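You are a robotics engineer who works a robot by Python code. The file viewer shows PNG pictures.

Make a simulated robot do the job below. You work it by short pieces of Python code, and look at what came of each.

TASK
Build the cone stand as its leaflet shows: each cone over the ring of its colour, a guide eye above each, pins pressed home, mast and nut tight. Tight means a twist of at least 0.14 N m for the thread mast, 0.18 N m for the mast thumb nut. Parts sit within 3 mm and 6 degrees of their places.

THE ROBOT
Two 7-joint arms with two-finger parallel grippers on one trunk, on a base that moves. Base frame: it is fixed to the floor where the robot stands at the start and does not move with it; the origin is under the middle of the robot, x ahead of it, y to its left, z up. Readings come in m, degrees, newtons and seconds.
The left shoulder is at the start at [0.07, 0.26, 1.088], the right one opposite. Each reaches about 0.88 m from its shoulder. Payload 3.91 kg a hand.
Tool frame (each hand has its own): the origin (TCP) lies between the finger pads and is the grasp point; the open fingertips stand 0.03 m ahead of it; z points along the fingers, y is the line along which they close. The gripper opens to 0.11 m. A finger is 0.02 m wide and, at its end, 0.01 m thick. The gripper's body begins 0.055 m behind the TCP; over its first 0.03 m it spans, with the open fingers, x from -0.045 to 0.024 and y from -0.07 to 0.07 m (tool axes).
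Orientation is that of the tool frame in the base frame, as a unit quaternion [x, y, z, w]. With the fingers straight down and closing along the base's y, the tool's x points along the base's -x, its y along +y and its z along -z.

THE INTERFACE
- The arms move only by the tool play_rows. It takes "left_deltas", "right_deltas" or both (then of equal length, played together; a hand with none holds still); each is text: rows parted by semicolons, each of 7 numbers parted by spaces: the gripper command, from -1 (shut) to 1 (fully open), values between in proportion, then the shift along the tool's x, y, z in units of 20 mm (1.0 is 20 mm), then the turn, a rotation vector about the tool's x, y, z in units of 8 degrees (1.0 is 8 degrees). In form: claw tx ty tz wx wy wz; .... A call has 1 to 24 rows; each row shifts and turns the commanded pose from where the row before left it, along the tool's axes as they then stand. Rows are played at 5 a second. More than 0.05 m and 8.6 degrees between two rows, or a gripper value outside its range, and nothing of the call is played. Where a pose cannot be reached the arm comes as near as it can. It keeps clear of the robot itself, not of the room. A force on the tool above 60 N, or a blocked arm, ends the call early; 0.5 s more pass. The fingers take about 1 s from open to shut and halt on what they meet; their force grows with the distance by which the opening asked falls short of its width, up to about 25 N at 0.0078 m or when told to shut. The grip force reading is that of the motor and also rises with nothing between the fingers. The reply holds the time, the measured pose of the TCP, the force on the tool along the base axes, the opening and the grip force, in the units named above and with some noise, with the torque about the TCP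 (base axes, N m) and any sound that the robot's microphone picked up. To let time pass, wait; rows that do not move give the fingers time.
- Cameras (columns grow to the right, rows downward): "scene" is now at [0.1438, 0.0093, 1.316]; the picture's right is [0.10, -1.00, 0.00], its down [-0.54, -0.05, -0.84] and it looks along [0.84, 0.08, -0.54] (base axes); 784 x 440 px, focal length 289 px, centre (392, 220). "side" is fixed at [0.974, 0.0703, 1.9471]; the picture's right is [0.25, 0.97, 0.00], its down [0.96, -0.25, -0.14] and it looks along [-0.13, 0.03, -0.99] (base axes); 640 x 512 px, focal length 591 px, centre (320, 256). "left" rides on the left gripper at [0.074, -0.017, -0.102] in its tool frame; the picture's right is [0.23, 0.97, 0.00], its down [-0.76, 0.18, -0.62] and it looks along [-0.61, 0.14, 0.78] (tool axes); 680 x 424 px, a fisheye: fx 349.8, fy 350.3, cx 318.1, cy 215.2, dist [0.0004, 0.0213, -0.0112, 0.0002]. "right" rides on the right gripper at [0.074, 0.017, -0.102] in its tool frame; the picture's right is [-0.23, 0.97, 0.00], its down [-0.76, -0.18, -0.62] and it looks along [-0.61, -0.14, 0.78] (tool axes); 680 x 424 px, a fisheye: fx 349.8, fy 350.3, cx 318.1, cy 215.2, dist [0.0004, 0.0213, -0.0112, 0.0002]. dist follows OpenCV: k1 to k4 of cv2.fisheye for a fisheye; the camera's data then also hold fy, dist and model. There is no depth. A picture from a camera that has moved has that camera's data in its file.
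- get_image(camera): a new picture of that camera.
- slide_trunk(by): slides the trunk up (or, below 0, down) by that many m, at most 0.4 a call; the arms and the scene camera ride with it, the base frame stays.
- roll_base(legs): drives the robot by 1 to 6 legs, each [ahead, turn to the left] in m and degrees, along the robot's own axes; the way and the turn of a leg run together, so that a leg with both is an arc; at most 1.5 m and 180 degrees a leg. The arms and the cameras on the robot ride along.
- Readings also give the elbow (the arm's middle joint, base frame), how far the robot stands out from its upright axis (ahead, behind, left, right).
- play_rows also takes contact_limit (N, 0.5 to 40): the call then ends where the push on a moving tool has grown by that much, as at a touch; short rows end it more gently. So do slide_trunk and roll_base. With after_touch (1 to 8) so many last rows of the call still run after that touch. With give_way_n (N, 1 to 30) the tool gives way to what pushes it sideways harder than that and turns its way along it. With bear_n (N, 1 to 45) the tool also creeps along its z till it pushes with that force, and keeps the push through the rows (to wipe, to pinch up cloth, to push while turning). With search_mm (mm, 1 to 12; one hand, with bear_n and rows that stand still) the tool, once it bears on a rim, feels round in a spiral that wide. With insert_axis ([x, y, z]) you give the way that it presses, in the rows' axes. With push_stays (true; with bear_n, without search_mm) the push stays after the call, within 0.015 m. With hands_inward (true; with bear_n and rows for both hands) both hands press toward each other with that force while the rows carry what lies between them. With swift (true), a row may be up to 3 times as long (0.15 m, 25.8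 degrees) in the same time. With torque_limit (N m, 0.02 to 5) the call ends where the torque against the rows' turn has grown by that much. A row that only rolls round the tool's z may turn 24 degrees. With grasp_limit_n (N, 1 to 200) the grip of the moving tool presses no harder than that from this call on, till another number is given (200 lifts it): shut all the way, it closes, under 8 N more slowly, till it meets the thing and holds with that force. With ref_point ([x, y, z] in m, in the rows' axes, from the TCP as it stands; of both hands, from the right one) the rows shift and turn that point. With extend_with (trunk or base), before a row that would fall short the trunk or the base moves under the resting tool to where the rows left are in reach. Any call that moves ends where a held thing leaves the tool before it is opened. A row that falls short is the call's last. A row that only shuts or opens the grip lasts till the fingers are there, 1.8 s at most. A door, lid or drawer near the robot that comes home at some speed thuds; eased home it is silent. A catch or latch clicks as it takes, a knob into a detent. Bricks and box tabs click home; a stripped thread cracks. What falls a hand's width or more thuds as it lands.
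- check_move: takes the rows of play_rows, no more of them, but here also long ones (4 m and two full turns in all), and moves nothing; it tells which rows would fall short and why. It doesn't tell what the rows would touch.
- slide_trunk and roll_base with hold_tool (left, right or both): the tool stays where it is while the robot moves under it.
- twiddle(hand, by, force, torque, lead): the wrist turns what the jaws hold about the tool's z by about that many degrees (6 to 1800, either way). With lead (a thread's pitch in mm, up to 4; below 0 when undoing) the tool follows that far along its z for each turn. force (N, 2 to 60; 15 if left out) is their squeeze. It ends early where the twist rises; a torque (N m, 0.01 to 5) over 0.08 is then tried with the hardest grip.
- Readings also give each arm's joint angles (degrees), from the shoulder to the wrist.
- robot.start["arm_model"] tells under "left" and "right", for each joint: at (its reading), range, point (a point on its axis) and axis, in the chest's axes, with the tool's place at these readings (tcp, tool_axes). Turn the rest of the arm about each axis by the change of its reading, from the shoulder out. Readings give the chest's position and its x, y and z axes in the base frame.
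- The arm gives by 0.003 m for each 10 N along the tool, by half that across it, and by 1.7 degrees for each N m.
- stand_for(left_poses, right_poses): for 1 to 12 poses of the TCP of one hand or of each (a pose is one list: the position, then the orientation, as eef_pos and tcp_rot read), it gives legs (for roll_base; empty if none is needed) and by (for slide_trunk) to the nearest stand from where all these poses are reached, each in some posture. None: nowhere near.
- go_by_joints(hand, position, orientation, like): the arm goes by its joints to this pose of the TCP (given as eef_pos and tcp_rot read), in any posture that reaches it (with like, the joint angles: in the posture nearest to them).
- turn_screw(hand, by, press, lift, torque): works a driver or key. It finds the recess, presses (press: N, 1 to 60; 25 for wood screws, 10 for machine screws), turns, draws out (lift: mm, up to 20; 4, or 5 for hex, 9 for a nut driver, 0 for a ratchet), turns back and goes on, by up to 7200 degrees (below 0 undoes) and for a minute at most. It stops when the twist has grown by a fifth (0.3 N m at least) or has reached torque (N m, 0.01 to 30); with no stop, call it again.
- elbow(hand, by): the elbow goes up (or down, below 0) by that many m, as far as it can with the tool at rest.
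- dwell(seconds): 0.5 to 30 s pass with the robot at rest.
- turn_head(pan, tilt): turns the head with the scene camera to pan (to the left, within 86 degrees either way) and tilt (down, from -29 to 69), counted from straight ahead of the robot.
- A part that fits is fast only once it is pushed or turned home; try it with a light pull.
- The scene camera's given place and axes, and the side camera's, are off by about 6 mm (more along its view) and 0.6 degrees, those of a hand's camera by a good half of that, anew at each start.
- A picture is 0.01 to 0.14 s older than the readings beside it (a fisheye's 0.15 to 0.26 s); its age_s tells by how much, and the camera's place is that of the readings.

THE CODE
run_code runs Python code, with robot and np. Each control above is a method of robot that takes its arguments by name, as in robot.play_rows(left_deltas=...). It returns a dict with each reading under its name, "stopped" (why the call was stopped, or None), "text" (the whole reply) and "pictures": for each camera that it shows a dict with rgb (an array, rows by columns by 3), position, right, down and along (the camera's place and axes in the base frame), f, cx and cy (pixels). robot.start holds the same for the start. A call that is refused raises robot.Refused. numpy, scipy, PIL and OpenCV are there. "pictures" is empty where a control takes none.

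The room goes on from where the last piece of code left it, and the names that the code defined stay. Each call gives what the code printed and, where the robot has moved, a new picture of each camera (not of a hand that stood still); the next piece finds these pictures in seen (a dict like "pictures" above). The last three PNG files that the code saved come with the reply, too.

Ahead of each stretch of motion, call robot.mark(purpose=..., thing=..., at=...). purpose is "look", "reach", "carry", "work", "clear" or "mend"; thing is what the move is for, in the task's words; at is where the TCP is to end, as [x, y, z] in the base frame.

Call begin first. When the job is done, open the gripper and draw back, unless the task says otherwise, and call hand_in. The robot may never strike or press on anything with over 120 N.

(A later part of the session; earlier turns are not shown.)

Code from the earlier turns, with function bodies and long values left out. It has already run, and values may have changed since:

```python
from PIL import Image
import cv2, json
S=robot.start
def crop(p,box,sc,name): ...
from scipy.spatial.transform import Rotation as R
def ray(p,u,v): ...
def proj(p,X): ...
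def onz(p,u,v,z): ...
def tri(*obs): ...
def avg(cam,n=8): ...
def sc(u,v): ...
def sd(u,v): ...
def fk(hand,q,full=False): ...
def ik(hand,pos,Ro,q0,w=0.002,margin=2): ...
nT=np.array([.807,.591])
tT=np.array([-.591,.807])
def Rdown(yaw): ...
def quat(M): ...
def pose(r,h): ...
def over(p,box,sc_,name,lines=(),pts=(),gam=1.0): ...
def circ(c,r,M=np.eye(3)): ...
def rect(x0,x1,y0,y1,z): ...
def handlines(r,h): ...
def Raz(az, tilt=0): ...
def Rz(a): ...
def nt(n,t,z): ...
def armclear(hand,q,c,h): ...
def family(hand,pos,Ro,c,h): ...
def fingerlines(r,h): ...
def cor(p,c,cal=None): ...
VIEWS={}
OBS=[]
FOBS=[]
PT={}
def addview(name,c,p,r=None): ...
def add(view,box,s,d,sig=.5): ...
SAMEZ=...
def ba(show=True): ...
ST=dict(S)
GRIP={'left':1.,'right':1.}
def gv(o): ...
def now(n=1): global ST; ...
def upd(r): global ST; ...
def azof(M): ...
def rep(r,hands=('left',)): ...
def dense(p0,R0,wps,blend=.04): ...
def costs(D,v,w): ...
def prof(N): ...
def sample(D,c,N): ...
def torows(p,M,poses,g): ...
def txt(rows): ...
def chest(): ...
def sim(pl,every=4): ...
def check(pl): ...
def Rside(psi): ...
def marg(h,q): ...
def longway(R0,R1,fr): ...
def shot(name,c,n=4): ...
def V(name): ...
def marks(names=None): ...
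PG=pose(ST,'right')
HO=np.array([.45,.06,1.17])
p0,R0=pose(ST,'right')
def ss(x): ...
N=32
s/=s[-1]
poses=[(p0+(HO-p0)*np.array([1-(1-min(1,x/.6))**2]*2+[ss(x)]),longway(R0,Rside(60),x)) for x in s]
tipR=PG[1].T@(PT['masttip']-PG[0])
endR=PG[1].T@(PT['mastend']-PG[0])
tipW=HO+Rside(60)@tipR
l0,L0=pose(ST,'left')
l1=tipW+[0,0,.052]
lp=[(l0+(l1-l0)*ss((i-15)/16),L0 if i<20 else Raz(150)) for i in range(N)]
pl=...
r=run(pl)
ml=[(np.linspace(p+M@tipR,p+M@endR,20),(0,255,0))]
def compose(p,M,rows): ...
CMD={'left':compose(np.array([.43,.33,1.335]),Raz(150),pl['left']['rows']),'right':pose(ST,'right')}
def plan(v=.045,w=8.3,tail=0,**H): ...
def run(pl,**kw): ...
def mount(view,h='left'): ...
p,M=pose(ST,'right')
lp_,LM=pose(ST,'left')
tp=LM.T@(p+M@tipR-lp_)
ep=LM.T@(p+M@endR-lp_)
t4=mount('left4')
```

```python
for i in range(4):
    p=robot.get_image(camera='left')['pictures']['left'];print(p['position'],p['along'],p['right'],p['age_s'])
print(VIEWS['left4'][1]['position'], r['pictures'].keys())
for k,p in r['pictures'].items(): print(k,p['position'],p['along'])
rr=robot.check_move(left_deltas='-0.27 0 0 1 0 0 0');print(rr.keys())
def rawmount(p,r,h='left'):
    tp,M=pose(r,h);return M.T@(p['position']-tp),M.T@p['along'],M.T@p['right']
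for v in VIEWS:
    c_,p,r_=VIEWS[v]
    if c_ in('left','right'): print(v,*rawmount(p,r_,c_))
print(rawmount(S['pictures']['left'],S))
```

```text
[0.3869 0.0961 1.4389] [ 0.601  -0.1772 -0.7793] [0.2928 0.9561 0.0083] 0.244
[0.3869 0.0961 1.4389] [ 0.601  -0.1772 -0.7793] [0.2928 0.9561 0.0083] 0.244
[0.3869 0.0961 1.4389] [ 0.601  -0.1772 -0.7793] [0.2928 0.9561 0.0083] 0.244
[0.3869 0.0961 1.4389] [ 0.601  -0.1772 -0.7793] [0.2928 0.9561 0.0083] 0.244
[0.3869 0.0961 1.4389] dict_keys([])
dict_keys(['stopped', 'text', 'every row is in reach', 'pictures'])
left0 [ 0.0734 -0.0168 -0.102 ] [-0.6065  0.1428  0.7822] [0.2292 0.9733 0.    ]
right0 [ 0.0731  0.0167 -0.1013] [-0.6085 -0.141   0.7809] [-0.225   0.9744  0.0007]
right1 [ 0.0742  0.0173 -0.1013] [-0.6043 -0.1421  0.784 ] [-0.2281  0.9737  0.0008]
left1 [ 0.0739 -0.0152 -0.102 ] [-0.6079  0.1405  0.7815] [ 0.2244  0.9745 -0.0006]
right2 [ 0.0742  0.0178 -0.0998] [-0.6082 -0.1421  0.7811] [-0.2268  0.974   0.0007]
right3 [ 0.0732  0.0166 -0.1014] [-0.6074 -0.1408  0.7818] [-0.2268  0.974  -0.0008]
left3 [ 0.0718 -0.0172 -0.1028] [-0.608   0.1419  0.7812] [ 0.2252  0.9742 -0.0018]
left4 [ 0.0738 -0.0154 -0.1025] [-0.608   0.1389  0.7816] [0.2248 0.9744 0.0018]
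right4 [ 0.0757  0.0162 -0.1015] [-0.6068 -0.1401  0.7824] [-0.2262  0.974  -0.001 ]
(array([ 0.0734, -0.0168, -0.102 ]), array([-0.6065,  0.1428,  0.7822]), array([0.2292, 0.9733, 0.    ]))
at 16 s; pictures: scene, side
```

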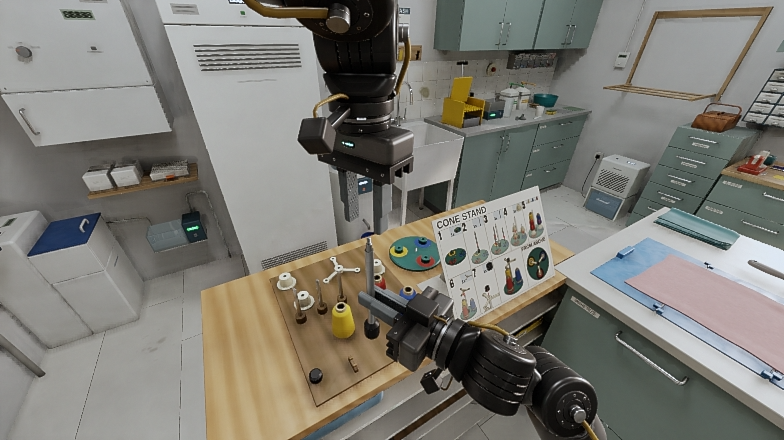

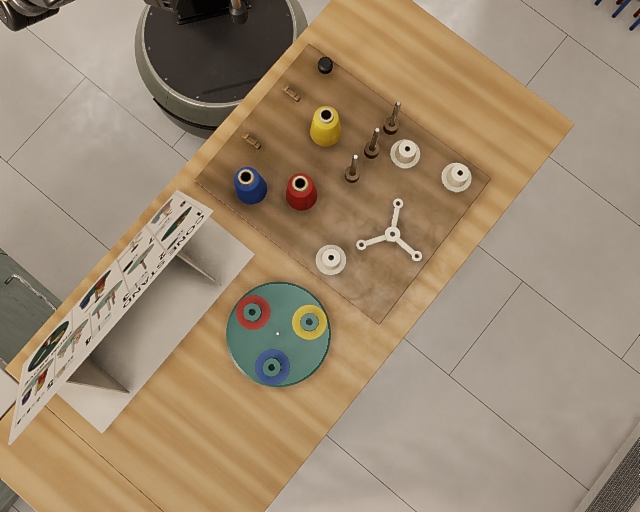

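```python
def nomcam(h):
    s=-1 if h=='left' else 1;Q=Rz(s*13.08);al=np.array([-.6233,0,.782]);al/=np.linalg.norm(al);ri=np.array([0,1.,0])
    return Q@np.array([.0756,0,-.1017]),Q@np.c_[ri,np.cross(al,ri),al]
def tcp_pic(p,h='left'):
    m,Cm=nomcam(h);U,_,W=np.linalg.svd(np.c_[p['right'],p['down'],p['along']]);M=U@W@Cm.T
    return p['position']-M@m,M
def true(h='left'): return tcp_pic(robot.get_image(camera=h)['pictures'][h],h)
def fixview(v):
    c_,p,r_=VIEWS[v]
    if c_ in('left','right'):
        tp,M=tcp_pic(p,c_);r_=dict(r_);r_[c_+'_eef_pos']=tp;r_[c_+'_tcp_rot']=quat(M);VIEWS[v]=(c_,p,r_);return tp,M
for v in VIEWS:
    o=fixview(v)
    if o: print(v,o[0],o[1][:,2],azof(o[1]))
def shot(name,c='left',n=4):
    p=avg(c,n);addview(name,c,p,dict(ST));fixview(name);return cor(p,c)
def run(pl,**kw):
    n=len(next(iter(pl.values()))['rows']);k=int(np.ceil(n/24));cuts=np.linspace(0,n,k+1).round().astype(int)
    for a,b in zip(cuts[:-1],cuts[1:]):
        r=upd(robot.play_rows(**{h+'_deltas':txt(pl[h]['rows'][a:b]) for h in pl},**kw))
        for h in pl: GRIP[h]=float(pl[h]['rows'][b-1][0]);CMD[h]=compose(*CMD[h],pl[h]['rows'][a:b])
        if r.get('stopped'): break
    rep(r,tuple(pl))
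    for h in pl:
        p,M=true(h);print('  true',p,M[:,2],'true-cmd mm',((p-CMD[h][0])*1000).round(1),'deg',np.degrees(R.from_matrix(M@CMD[h][1].T).as_rotvec()).round(2))
        if r.get('stopped') or any(k in kw for k in ('bear_n','give_way_n')): CMD[h]=(p,M)
    return r
lp_,LM=true('left');rp_,RM=true('right')
tipW=tri((V('left4'),100+492/2.4,322/2.4),(V('scene4'),368.7,237.5))[0];tr=RM.T@(tipW-rp_);print('tip in right',tr)
tr[1]*=.5;tipW=rp_+RM@tr
ax=RM@np.array([1,0,.008]);ax/=np.linalg.norm(ax);x=Raz(150)[:,0];x=x-ax*(x@ax);x/=np.linalg.norm(x);Mg=np.c_[x,np.cross(ax,x),ax];print(ax)
G=tipW+ax*.030
robot.mark(purpose='reach',thing='thread mast',at=G.tolist())
r=run(plan(v=.02,left=dict(wps=[(G,Mg)],g=gv(.03))))
shot('left5');lp_,LM=true('left');print('tip in left',LM.T@(tipW-lp_),'axis',LM.T@ax)
over(V('left5'),(220,10,420,270),4,'a.png',[(np.linspace(tipW,tipW+ax*.212,20),(0,255,0))]+fingerlines(VIEWS['left5'][2],'left'))
```

```text
left0 [0.5446 0.1774 1.1021] [-0.0003 -0.0001 -1.    ] -179.82887491913104
right0 [ 0.3469 -0.1721  1.1156] [ 0.0015  0.0009 -1.    ] 179.9656368120344
right1 [0.5433 0.09   0.9752] [ 0.0033 -0.     -1.    ] 127.68973706806189
left1 [0.4301 0.3315 1.1244] [-0.0021 -0.003  -1.    ] 149.8715448682742
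right2 [0.5448 0.0932 0.9021] [-0.0053 -0.0035 -1.    ] 127.25313437961103
right3 [0.5452 0.0944 1.1107] [-0.0045 -0.0018 -1.    ] 127.25272868006925
left3 [0.4312 0.3306 1.3348] [-0.0017 -0.004  -1.    ] 149.9164095743834
left4 [0.4598 0.0746 1.3375] [ 0.0064  0.0067 -1.    ] 149.892878828487
right4 [0.4489 0.0569 1.17  ] [0.5014 0.8652 0.0019] 134.14047830937133
tip in right [-0.1186  0.0018  0.0155]
[-0.0009  0.012  -0.9999]
stopped: None t 18.4
left [0.4568 0.0724 1.2581] az 150.0 z [-0.0037  0.0093 -1.    ] F [0.0, -0.4, -0.1] T [-0.01, 0.01, 0.02] open 0.03 0.0 
  q [138.0, 8.5, -114.6, 105.1, -61.6, 41.8, 156.5] elbow [0.3353, 0.2885, 1.5708]
  > left joints allow a turn about the tool's z of: [340.0, -20.0]
  true [0.4561 0.0719 1.2581] [-0.0042  0.0086 -1.    ] true-cmd mm [-0.3  1.4 -0.5] deg [-0.19  0.19  0.03]
tip in left [-0.0009 -0.0012 -0.0305] axis [-0.0012  0.0046  1.    ]
at 18 s; pictures: scene, right, left, side, a.png
```

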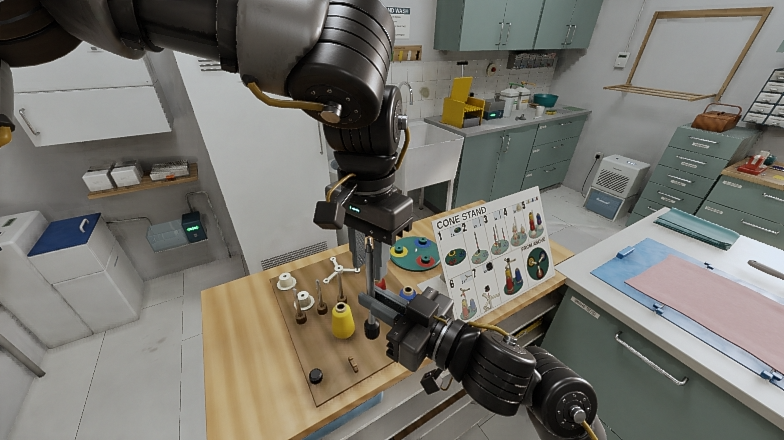

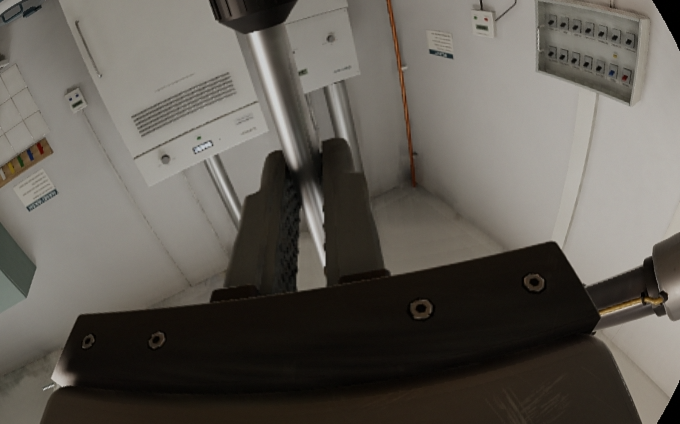

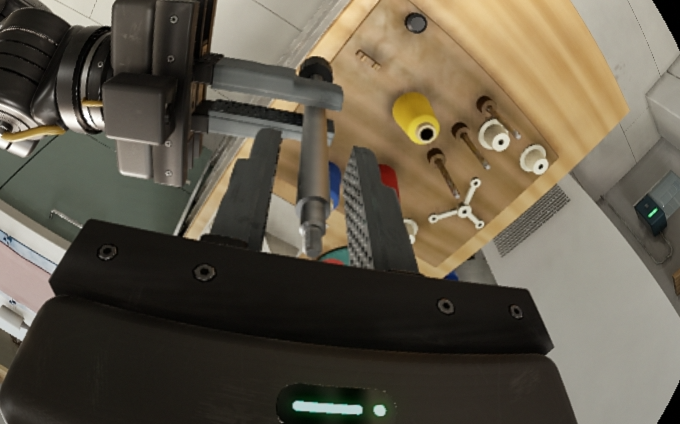

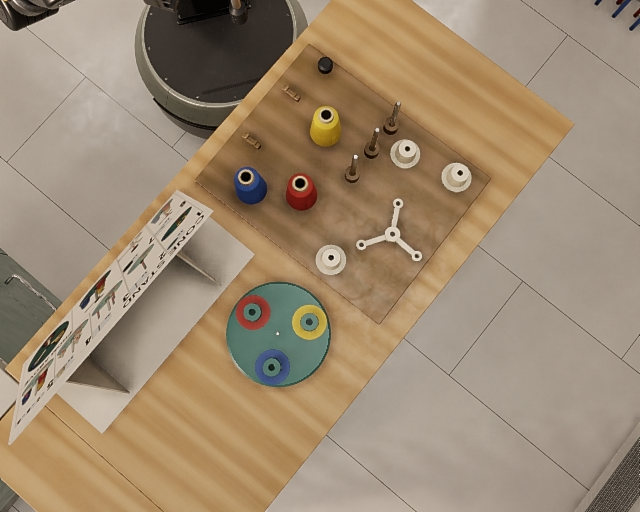

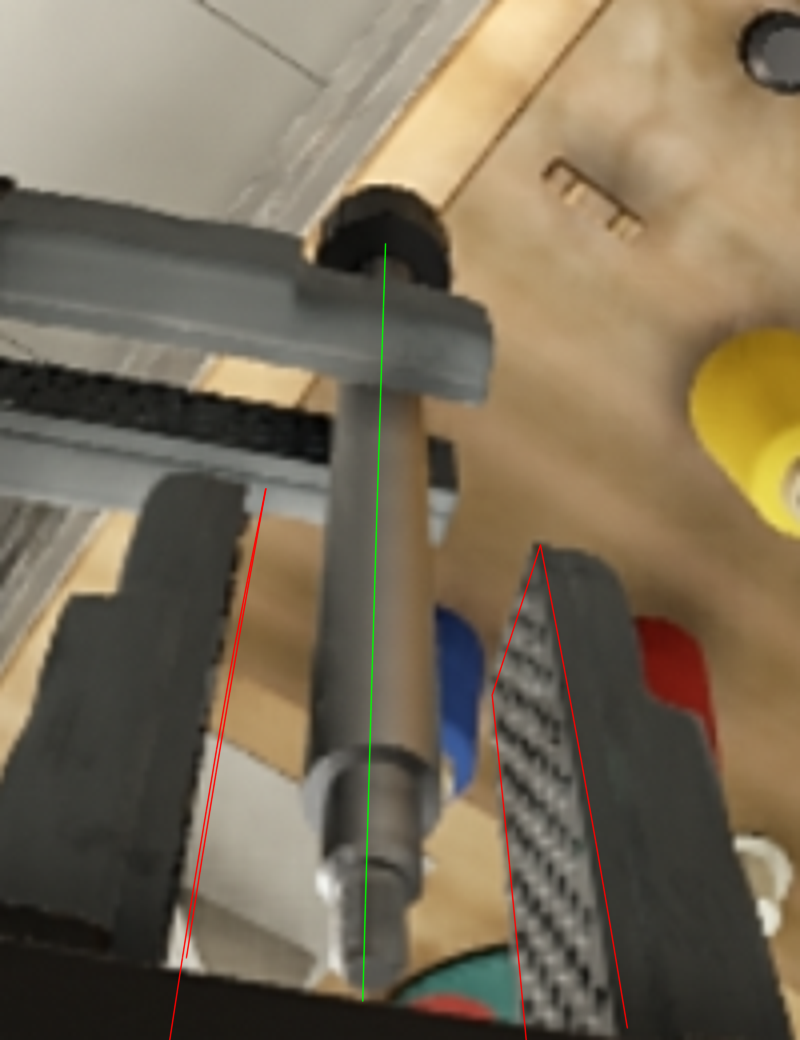

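```python
ims=[]
for v,bx in (('left0',(160,100,220,170)),('left0',(400,150,460,220)),('left4',(235,115,295,185)),('left4',(335,135,395,205)),('left5',(245,115,305,185)),('left5',(325,135,385,205))):
    ims.append(over(V(v),bx,7,None,fingerlines(VIEWS[v][2],'left'),gam=.8))
Image.fromarray(np.vstack([np.hstack(ims[0::2]),np.hstack(ims[1::2])])).save('a.png')
over(V('left5'),(380,0,580,260),4,'b.png',[],marks())
over(V('left4'),(290,0,560,270),4,'c.png',[],marks())
print(LM.T@(tri((V('left4'),100+492/2.4,322/2.4),(V('left5'),313,252))[0]-lp_))
```

```text
[-0.0022 -0.0005 -0.0255]
at 18 s; pictures: a.png, b.png, c.png
```

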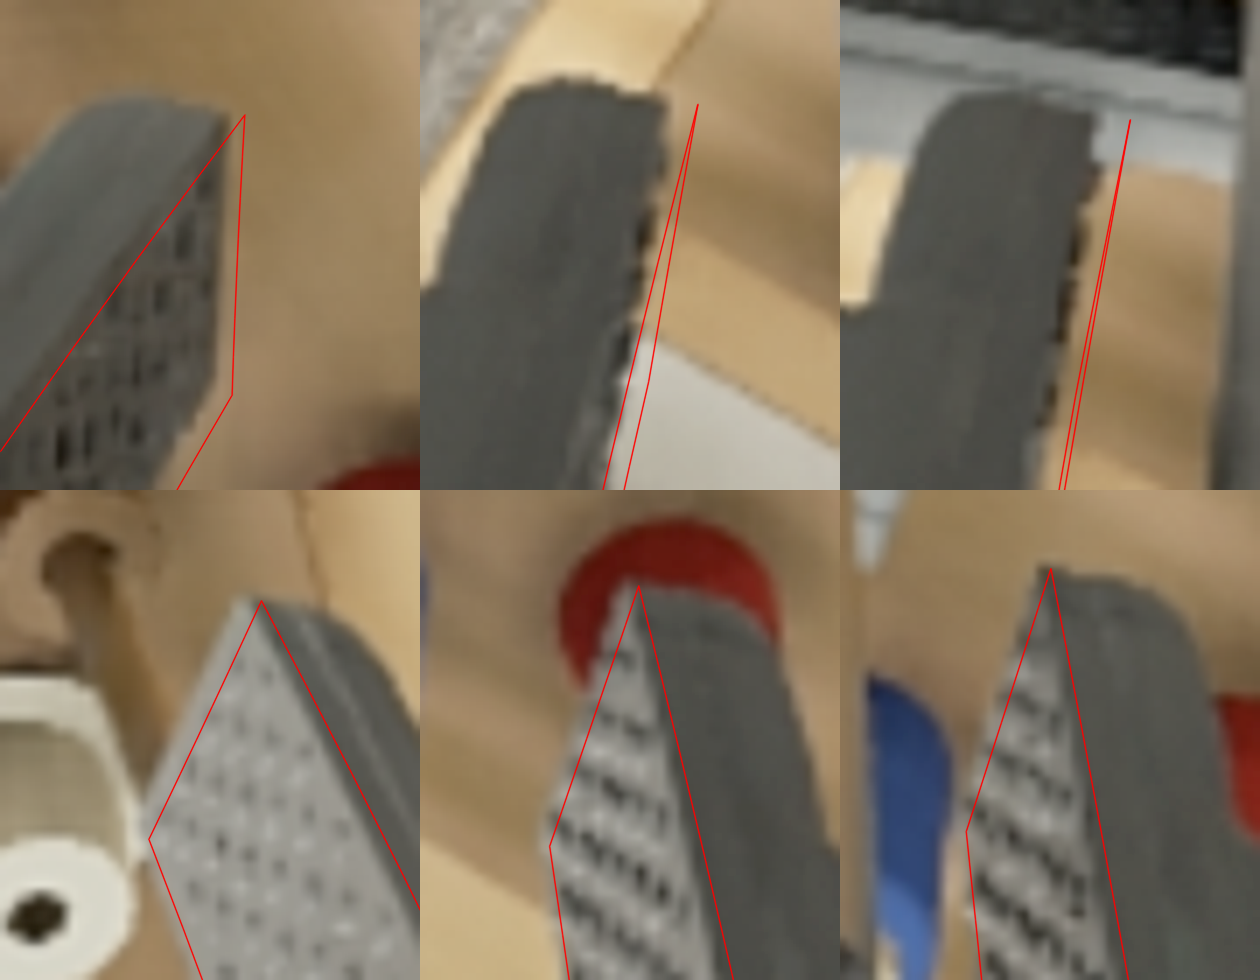

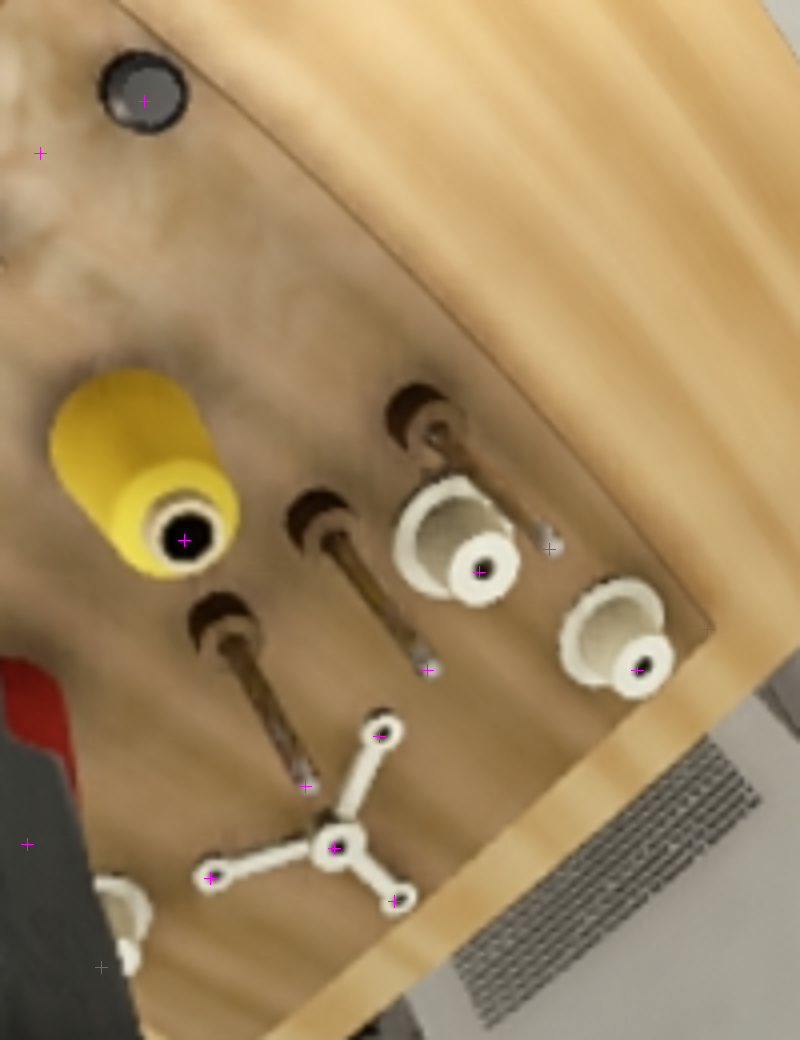

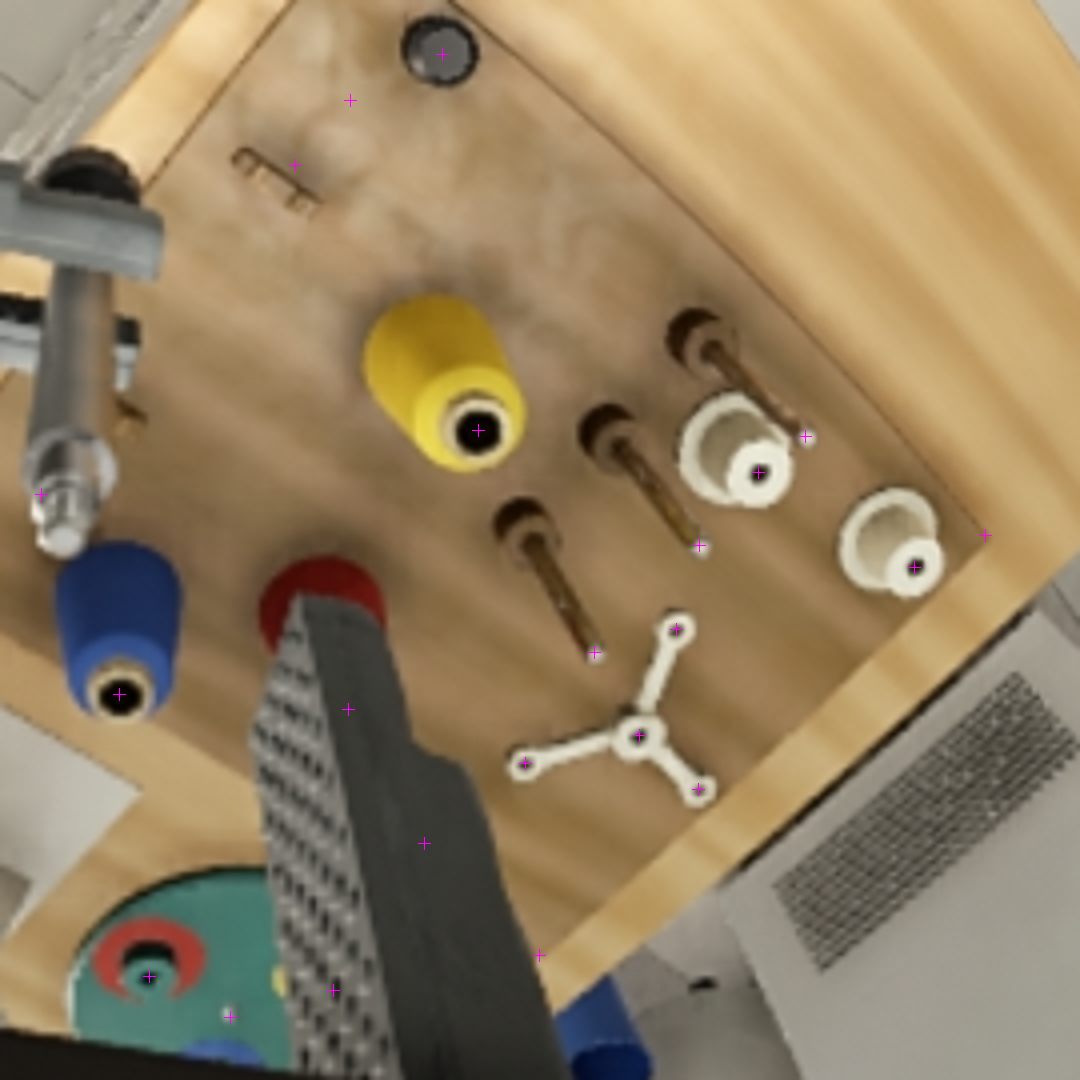

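```python
r=robot.dwell(seconds=.5);rep(r,('left','right'))
shot('left6');shot('scene6','scene');print(true('left'),true('right'),sep='\n')
a=VIEWS['left5'][1]['rgb'];b=VIEWS['left6'][1]['rgb']
g=lambda x:cv2.cvtColor(x,cv2.COLOR_RGB2GRAY)
p0_=np.float32([[313,250],[313,200],[338,100],[426,134],[500,142],[464,211],[416,23],[204,272]])
p1_,st,er=cv2.calcOpticalFlowPyrLK(g(a),g(b),p0_,None,winSize=(15,15));print((p1_-p0_).round(2))
over(V('left6'),(270,160,360,270),9,'a.png')
over(V('scene6'),(320,180,430,345),6,'b.png',[(np.linspace(tipW,tipW+ax*.212,20),(0,255,0))]+fingerlines(VIEWS['left6'][2],'left'),gam=.7)
```

```text
stopped: None t 18.9
left [0.4567 0.0724 1.2583] az 150.0 z [-0.0037  0.0093 -1.    ] F [0.8, 0.2, -0.9] T [0.0, 0.02, 0.01] open 0.03 0.1 
  q [138.0, 8.6, -114.5, 105.1, -61.6, 41.8, 156.4] elbow [0.3315, 0.2884, 1.5711]
right [0.4482 0.057  1.172 ] az 134.0 z [0.5013 0.8653 0.0016] F [-0.4, 0.1, -0.7] T [-0.01, 0.03, 0.01] open 0.0121 24.6 
  q [25.0, 8.1, -31.5, 131.2, -41.4, -38.7, 51.9] elbow [0.2487, -0.2966, 0.966]
  > left_mean force: [0.33, 0.2, -0.15]
  > right_mean force: [-0.2, 0.06, -0.66]
(array([0.456 , 0.0719, 1.2583]), array([[-0.8663,  0.4995, -0.004 ],
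       [ 0.4995,  0.8663,  0.0085],
       [ 0.0077,  0.0054, -1.    ]]))
(array([0.4489, 0.0568, 1.17  ]), array([[-0.0039, -0.8654,  0.501 ],
       [ 0.0047,  0.501 ,  0.8654],
       [-1.    ,  0.0057,  0.0021]]))
[[-0.51  0.04]
 [ 0.27 -0.22]
 [ 0.47  0.2 ]
 [ 0.03 -0.08]
 [ 0.03 -0.1 ]
 [-0.09 -0.09]
 [-0.06 -0.01]
 [ 0.01 -0.  ]]
at 19 s; pictures: scene, side, a.png, b.png
```

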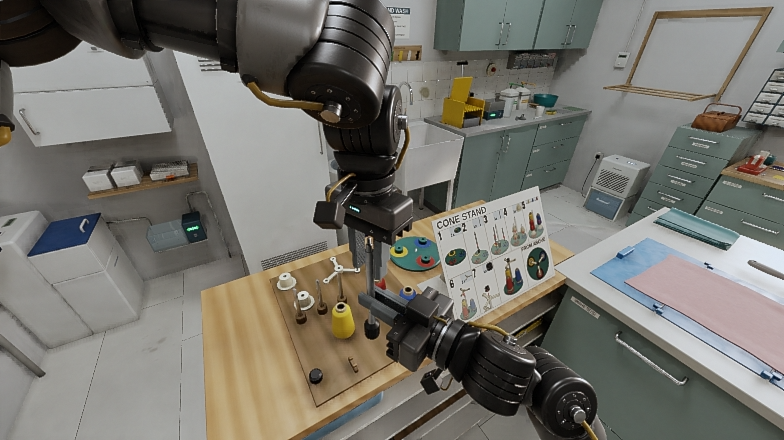

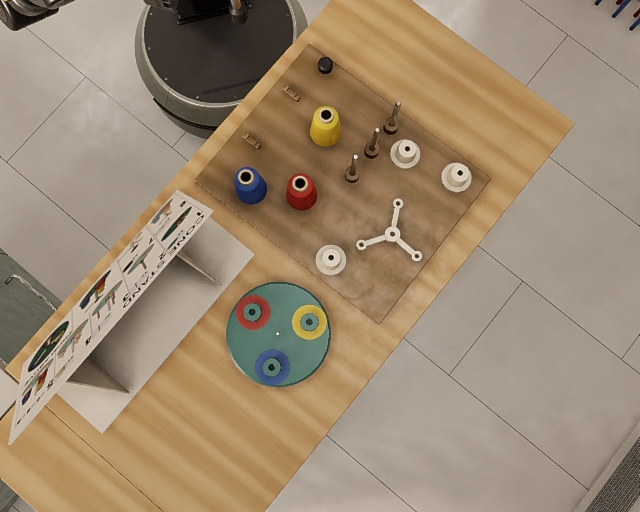

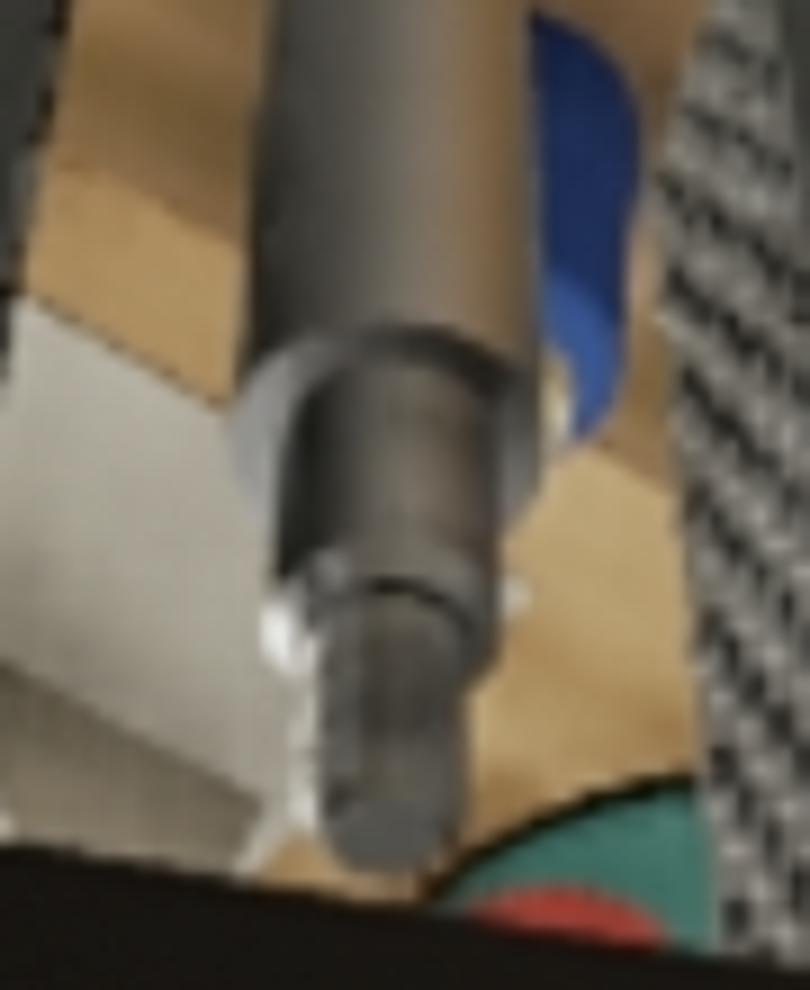

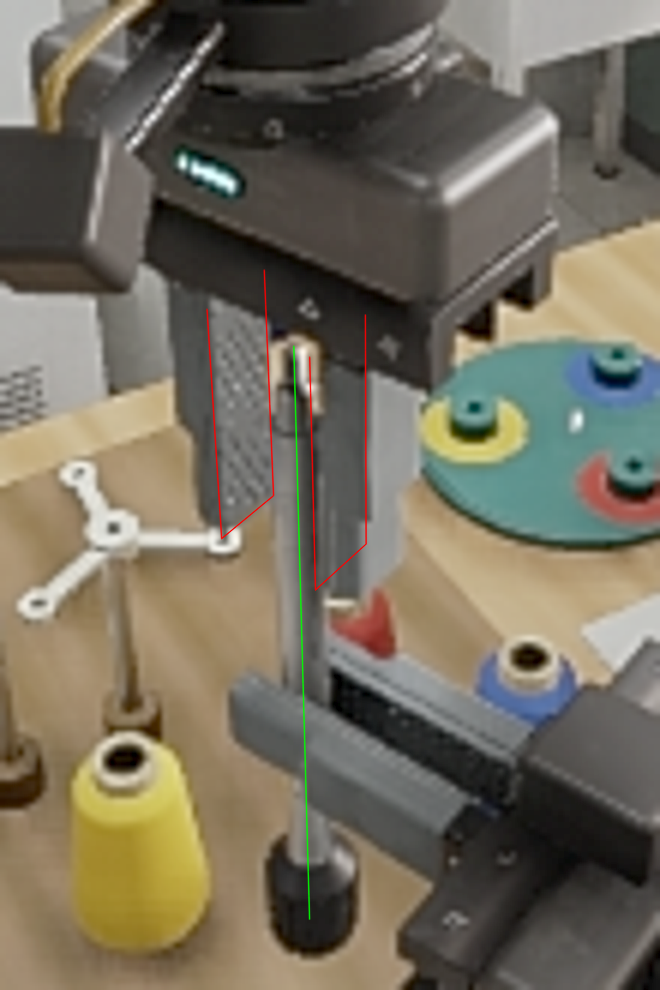

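```python
add('left5',(380,0),4,dict(nut=(147,96),yel=(187,537),h2=(484,569),h1=(643,666),pin1=(551,545),pin2=(431,668),pin3=(309,784),eye1=(382,733),eye2=(213,877),eye3=(399,898),hub=(337,847),tc1=(714,629)))
add('left4',(290,0),4,dict(nut=(442,55),yel=(479,431),blue=(119,694),h2=(760,473),h1=(916,567),pin1=(807,438),pin2=(701,547),pin3=(595,654),eye1=(677,629),eye2=(525,765),eye3=(699,789),hub=(639,736),bR=(149,977),stud=(229,1017),tipH=(61,540),shH=(72,470)))
add('left6',(270,160),9,dict(tipH=(380,828),shH=(388,455)))
add('scene6',(320,180),6,dict(tipH=(298,349),yel=(124,758),blue=(528,657),bY=(474,409),bB=(617,355),bR=(633,466),eye1=(37,603),eye2=(222,541),eye3=(76,473),hub=(113,526)))
add('scene4',(320,150),5,dict(tipH=(243,437),yel=(103,778),blue=(441,697),red=(287,636),bY=(395,490),bB=(514,445),bR=(528,538),eye1=(30,651),eye2=(186,599),eye3=(64,543),hub=(94,588),h3=(281,562)))
FOBS[:]=[o for o in FOBS if o[1]!='left']
for v,bx,ox,oy,sy,c1,c2 in [('left0',(160,100),0,0,-1,(228,114),(215,380)),('left0',(400,150),0,490,1,(243,594),(137,822)),
     ('left4',(235,115),420,0,-1,(670,95),None),('left4',(335,135),420,490,1,(624,580),(540,830)),('left5',(245,115),840,0,-1,(1100,110),None),('left5',(325,135),840,490,1,(1040,565),(962,815))]:
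    for sx,c_ in ((1,c1),(-1,c2)):
        if c_: FOBS.append((v,'left',sx,sy,bx[0]+(c_[0]-ox)/7,bx[1]+(c_[1]-oy)/7,.6))
for v in ('left4','left5'): VIEWS[v][2]['left_opening']+=.0011
s=_=ba(['tipH','shH','stud','bR','bY','bB'])
for j,v in enumerate(VIEWS): print(v,s.x[26+6*j:32+6*j].round(2))
lp_,LM=true('left');print(LM.T@(PT['tipH']-lp_),LM.T@(PT['shH']-lp_))
rp_,RM=true('right');print(RM.T@(PT['tipH']-rp_),RM.T@(PT['shH']-rp_))
rr=dict(ST);rr['right_eef_pos']=rp_;rr['right_tcp_rot']=quat(RM)
Image.fromarray(np.hstack([over(V(v),(270,25,360,150),6,None,fingerlines(rr,'right')) for v in ('left4','left6')])).save('a.png')
```

```text
{'scene': array([-0.57,  3.15, -4.27, -0.09,  0.31, -0.5 ]), 'side': array([ 2.79,  1.28, -2.12, -0.  , -0.1 ,  0.01]), 'left': array([ 2.78,  2.43, -1.94, -0.03, -0.29,  0.14]), 'right': array([ 2.27, -2.28,  5.85, -0.22,  0.18,  0.45])} [-0.5397 -0.0371]
big [('side0', 'mastj', array([-1.4,  1.1])), ('right0', 'fing', array([-0.3, -2.1])), ('right0', 'fing', array([-1.6,  0.1])), ('right0', 'fing', array([0.2, 2.5]))]
bB [ 1.0054 -0.0251  0.8845] [1.7 1.1 1.3]
bR [ 0.9017 -0.036   0.8845] [1.4 1.  1.3]
bY [0.9446 0.0593 0.8845] [1.5 0.9 1.3]
shH [0.4585 0.0717 1.2636] [0.9 0.4 1.5]
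stud [ 0.95   -0.0016  0.8815] [1.6 1.1 2. ]
tipH [0.4591 0.0711 1.2843] [0.7 0.3 1. ]
scene0 [ 0.   -0.05  0.    0.01  0.    0.  ]
side0 [ 0.01  0.   -0.   -0.   -0.    0.  ]
left0 [-0.12 -0.1  -0.06  0.05 -0.05  0.01]
right0 [ 0.02  0.02 -0.04 -0.01  0.03 -0.  ]
right1 [ 0.07 -0.07 -0.03  0.01 -0.01  0.  ]
left1 [ 0.05 -0.02 -0.01  0.01  0.03 -0.  ]
scene1 [ 0. -0.  0. -0.  0.  0.]
right2 [-0. -0.  0. -0.  0.  0.]
right3 [ 0. -0.  0. -0.  0.  0.]
left3 [ 0.  0. -0.  0.  0.  0.]
scene3 [-0.  0.  0.  0. -0.  0.]
left4 [ 0.   -0.09 -0.02  0.03  0.04 -0.03]
right4 [ 0.  0. -0.  0. -0. -0.]
scene4 [ 0.03  0.04 -0.   -0.01  0.   -0.01]
left5 [-0.06  0.09  0.08 -0.07 -0.07  0.02]
left6 [ 0.04  0.06 -0.01 -0.01  0.01  0.  ]
scene6 [-0.03  0.01 -0.   -0.    0.   -0.01]
[-0.0028  0.001  -0.026 ] [-0.0022  0.0011 -0.0053]
[-0.1143 -0.0009  0.0177] [-0.0936 -0.0003  0.0179]
at 19 s; pictures: a.png
```

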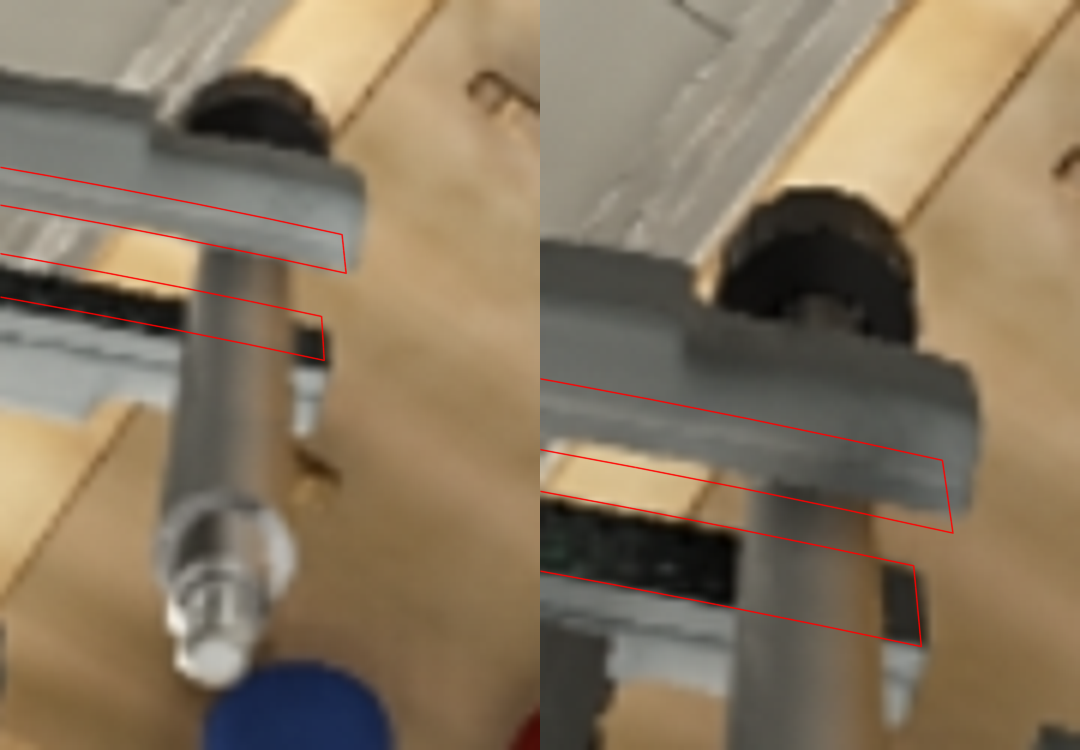

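```python
print('counter corner',tri((V('scene6'),556,266),(V('side0'),20,384)))
for uv in ((556,266),(650,338),(745,418)):
    X=onz(V('scene6'),*uv,.87);print(X,X[:2]@nT,X[:2]@tT)
OBS[:]=[o for o in OBS if o[1] not in('tipH','shH')]
def grip(h,g,n=1,**kw):
    r=robot.play_rows(**{h+'_deltas':txt([[g,0,0,0,0,0,0]]*n)},**kw);GRIP[h]=g;rep(r,(h,));return r
r=grip('left',-1);print(ST['right_wrist_force'])
if 0.010<ST['left_opening']<0.014:
    rp_,RM=CMD['right'];park=np.array([.42,-.06,1.26])
    robot.mark(purpose='clear',thing='thread mast',at=park.tolist())
    r=grip('right',gv(.045))
    pl=plan(v=.035,right=dict(wps=[(rp_-RM[:,2]*.05,RM,.02),(park,Rside(50))]),left=dict(wps=[(CMD['left'][0]+[0,0,.085],Raz(120))]))
    sim(pl);check(pl)
```

```text
counter corner (array([ 0.9225, -0.4717,  0.8712]), [2.0, 2.0])
[ 0.9247 -0.475   0.87  ] 0.4654755017685477 -0.9298002903496065
[ 0.6641 -0.6149  0.87  ] 0.17252406899963002 -0.8887482299167081
[ 0.4862 -0.6899  0.87  ] -0.015429505325912097 -0.844104586319636
stopped: None t 19.8
left [0.457  0.0724 1.2581] az 150.0 z [-0.0037  0.0093 -1.    ] F [0.1, -0.1, -0.4] T [0.04, -0.03, -0.02] open 0.0124 24.7 
  q [137.9, 8.5, -114.6, 105.0, -61.6, 41.8, 156.4] elbow [0.3309, 0.2876, 1.5693]
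  > left_mean force: [0.15, -0.06, 0.01]
  > right_mean force: [-0.13, -0.24, -0.77]
  > left joints allow a turn about the tool's z of: [340.0, -20.0]
[0.9, 0.1, -1.1]
stopped: None t 20.6
right [0.4484 0.0569 1.1719] az 134.0 z [0.5013 0.8653 0.0016] F [0.5, 0.3, 0.3] T [0.0, -0.04, 0.01] open 0.0453 0.1 
  q [25.0, 8.2, -31.5, 131.1, -41.4, -38.6, 51.9] elbow [0.2487, -0.2966, 0.966]
  > left_mean force: [-0.2, 0.34, -0.1]
  > right_mean force: [0.14, 0.36, -0.19]
  > right joints allow a turn about the tool's z of: [120.0, -220.0]
right 7 rows
  0 [0.442 0.047 1.172] [ 25.  10. -31. 133. -42. -39.  54.] 0.0 0.0
  3 [ 0.421 -0.024  1.217] [ 52.  39. -68. 144.  -1. -42.  62.] 9.0 2.3
  4 [ 0.421 -0.044  1.24 ] [ 60.  44. -72. 144.   0. -39.  68.] 19.6 5.2
  5 [ 0.42  -0.056  1.255] [ 65.  47. -74. 144.   0. -37.  73.] 25.0 6.9
  6 [ 0.42 -0.06  1.26] [ 68.  48. -76. 144.   0. -36.  75.] 26.9 7.5
left 7 rows
  0 [0.456 0.071 1.264] [ 138.    8. -114.  104.  -63.   42.  154.] 0.0 0.0
  4 [0.456 0.071 1.33 ] [ 147.    6. -118.   98.  -62.   53.  125.] 0.0 0.0
  6 [0.456 0.071 1.344] [ 148.    6. -118.   96.  -63.   55.  119.] 0.0 0.0
right hand would fall short: row 4, 5, 6, 7 (row 4: joint 4 at its end (1 is at the shoulder); short by 0.021 m and 2.0 degrees; the last pose is in reach with the trunk moved by -0.2 m; with extend_with the robot looks for a place from which the rows are in reach)
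at 21 s; pictures: scene, right, left, side
```

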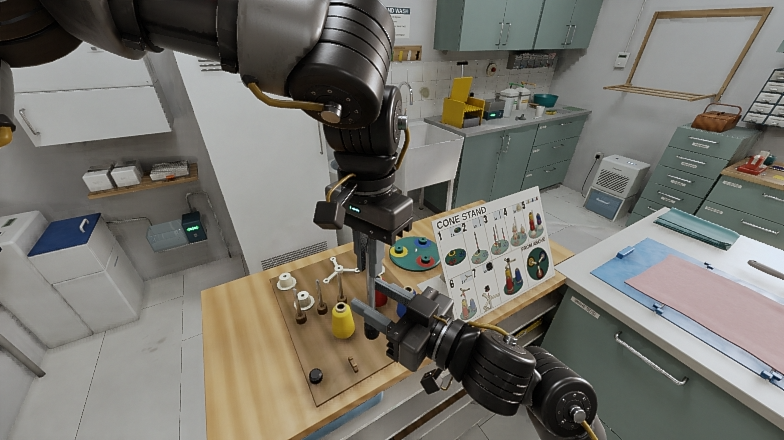

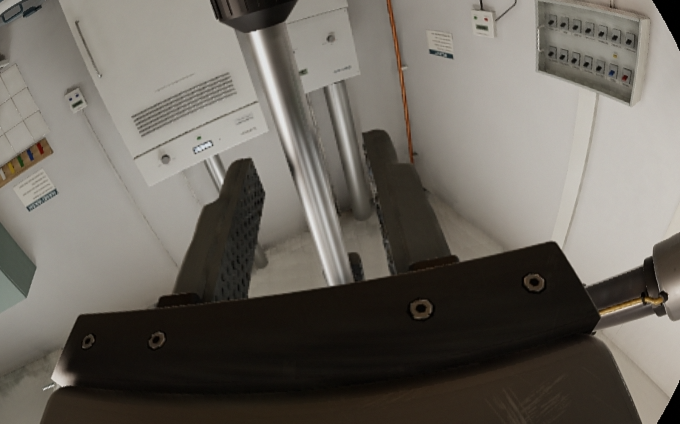

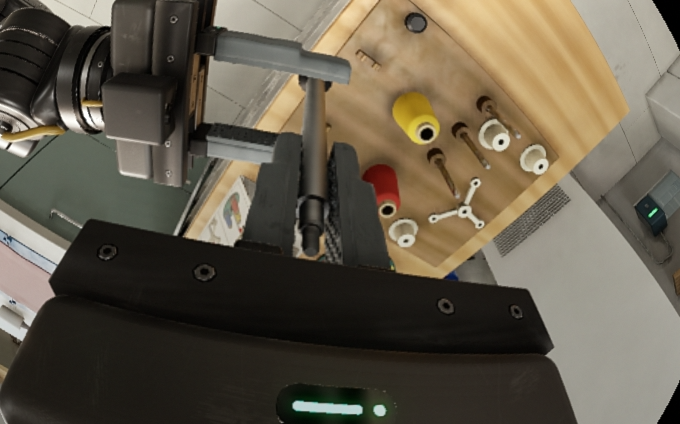

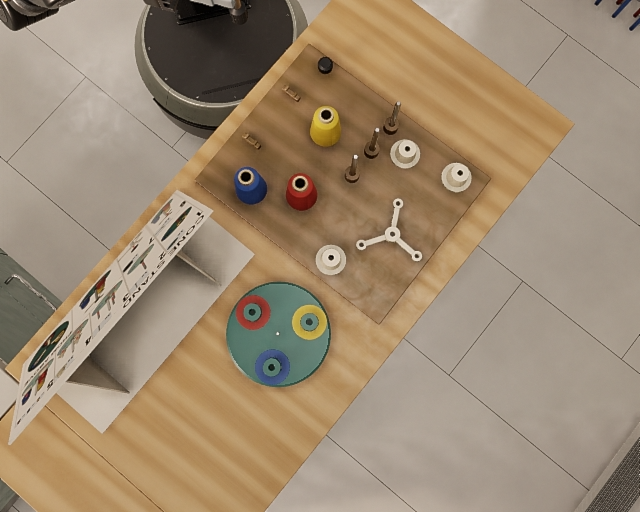

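```python
shot('left7');shot('right7','right')
park=np.array([.46,-.05,1.23])
robot.mark(purpose='clear',thing='thread mast',at=park.tolist())
lc=CMD['left']
pl=plan(v=.028,right=dict(wps=[(rp_-RM[:,2]*.05,RM,.02),(park,Rside(68))]),left=dict(wps=[(lc[0]+[0,0,.085],Raz(120))]))
sim(pl);ck=robot.check_move(**{h+'_deltas':txt(pl[h]['rows']) for h in pl})['text'];print(ck)
if 'every row' in ck: r=run(pl)
shot('left8');shot('scene8','scene');shot('right8','right');shot('side8','side')
st=nt(.115,-.47,0)
over(V('scene8'),(300,150,784,440),2.5,'a.png',[(circ(st,.284),(255,0,0)),(np.linspace([.9247,-.475,.87],[.4862,-.6899,.87],10),(0,255,0))])
lp_,LM=true('left');axl=[(np.linspace(lp_-LM[:,2]*.028,lp_+LM[:,2]*.184,20),(0,255,0)),(circ(lp_+LM[:,2]*.184,.014,LM),(255,0,0)),(circ(lp_+LM[:,2]*.158,.014,LM),(255,0,0))]
Image.fromarray(np.hstack([over(V('left8'),(270,40,360,270),4.5,None,axl,gam=.7),over(V('scene8'),(330,140,420,370),4.5,None,axl,gam=.7)])).save('b.png')
over(V('right8'),(150,0,680,330),2,'c.png',axl,gam=.7)
```

```text
right 8 rows
  0 [0.444 0.05  1.172] [ 25.  10. -31. 133. -42. -39.  54.] 0.0 0.0
  4 [ 0.444 -0.023  1.206] [ 33.  25. -27. 138. -47. -25.  74.] 0.0 0.0
  7 [ 0.46 -0.05  1.23] [ 38.  31. -24. 135. -48. -15.  79.] 0.0 0.0
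left 8 rows
  0 [0.456 0.071 1.263] [ 138.    8. -114.  104.  -63.   42.  154.] 0.0 0.0
  4 [0.456 0.071 1.32 ] [ 145.    7. -116.   99.  -63.   51.  130.] 0.0 0.0
  7 [0.456 0.071 1.344] [ 148.    6. -118.   96.  -64.   55.  118.] 0.0 0.0
every row is in reach
stopped: None t 22.7
right [ 0.4625 -0.0489  1.228 ] az -77.9 z [ 0.3777  0.9259 -0.0063] F [-0.1, 0.7, -0.1] T [0.01, 0.0, 0.02] open 0.0453 0.1 
  q [38.5, 30.0, -24.3, 134.7, -48.3, -15.7, 78.2] elbow [0.3014, -0.4389, 1.0531]
left [0.4559 0.0703 1.343 ] az 120.0 z [ 0.002   0.0035 -1.    ] F [0.7, -0.7, -0.7] T [0.0, 0.02, -0.01] open 0.0124 24.7 
  q [148.4, 5.8, -118.8, 95.9, -62.6, 55.5, 118.6] elbow [0.2803, 0.2718, 1.6129]
  > left joints allow a turn about the tool's z of: [310.0, -60.0]
  > right joints allow a turn about the tool's z of: [90.0, -250.0]
  true [ 0.4627 -0.0481  1.2281] [ 0.3758  0.9267 -0.0051] true-cmd mm [ 2.7  1.9 -1.9] deg [-0.28  0.08 -0.08]
  true [0.4558 0.0714 1.3433] [ 0.0003  0.0029 -1.    ] true-cmd mm [-0.6  0.9 -0.4] deg [ 0.17 -0.02  0.06]
at 23 s; pictures: scene, right, left, side, a.png, b.png, c.png
```

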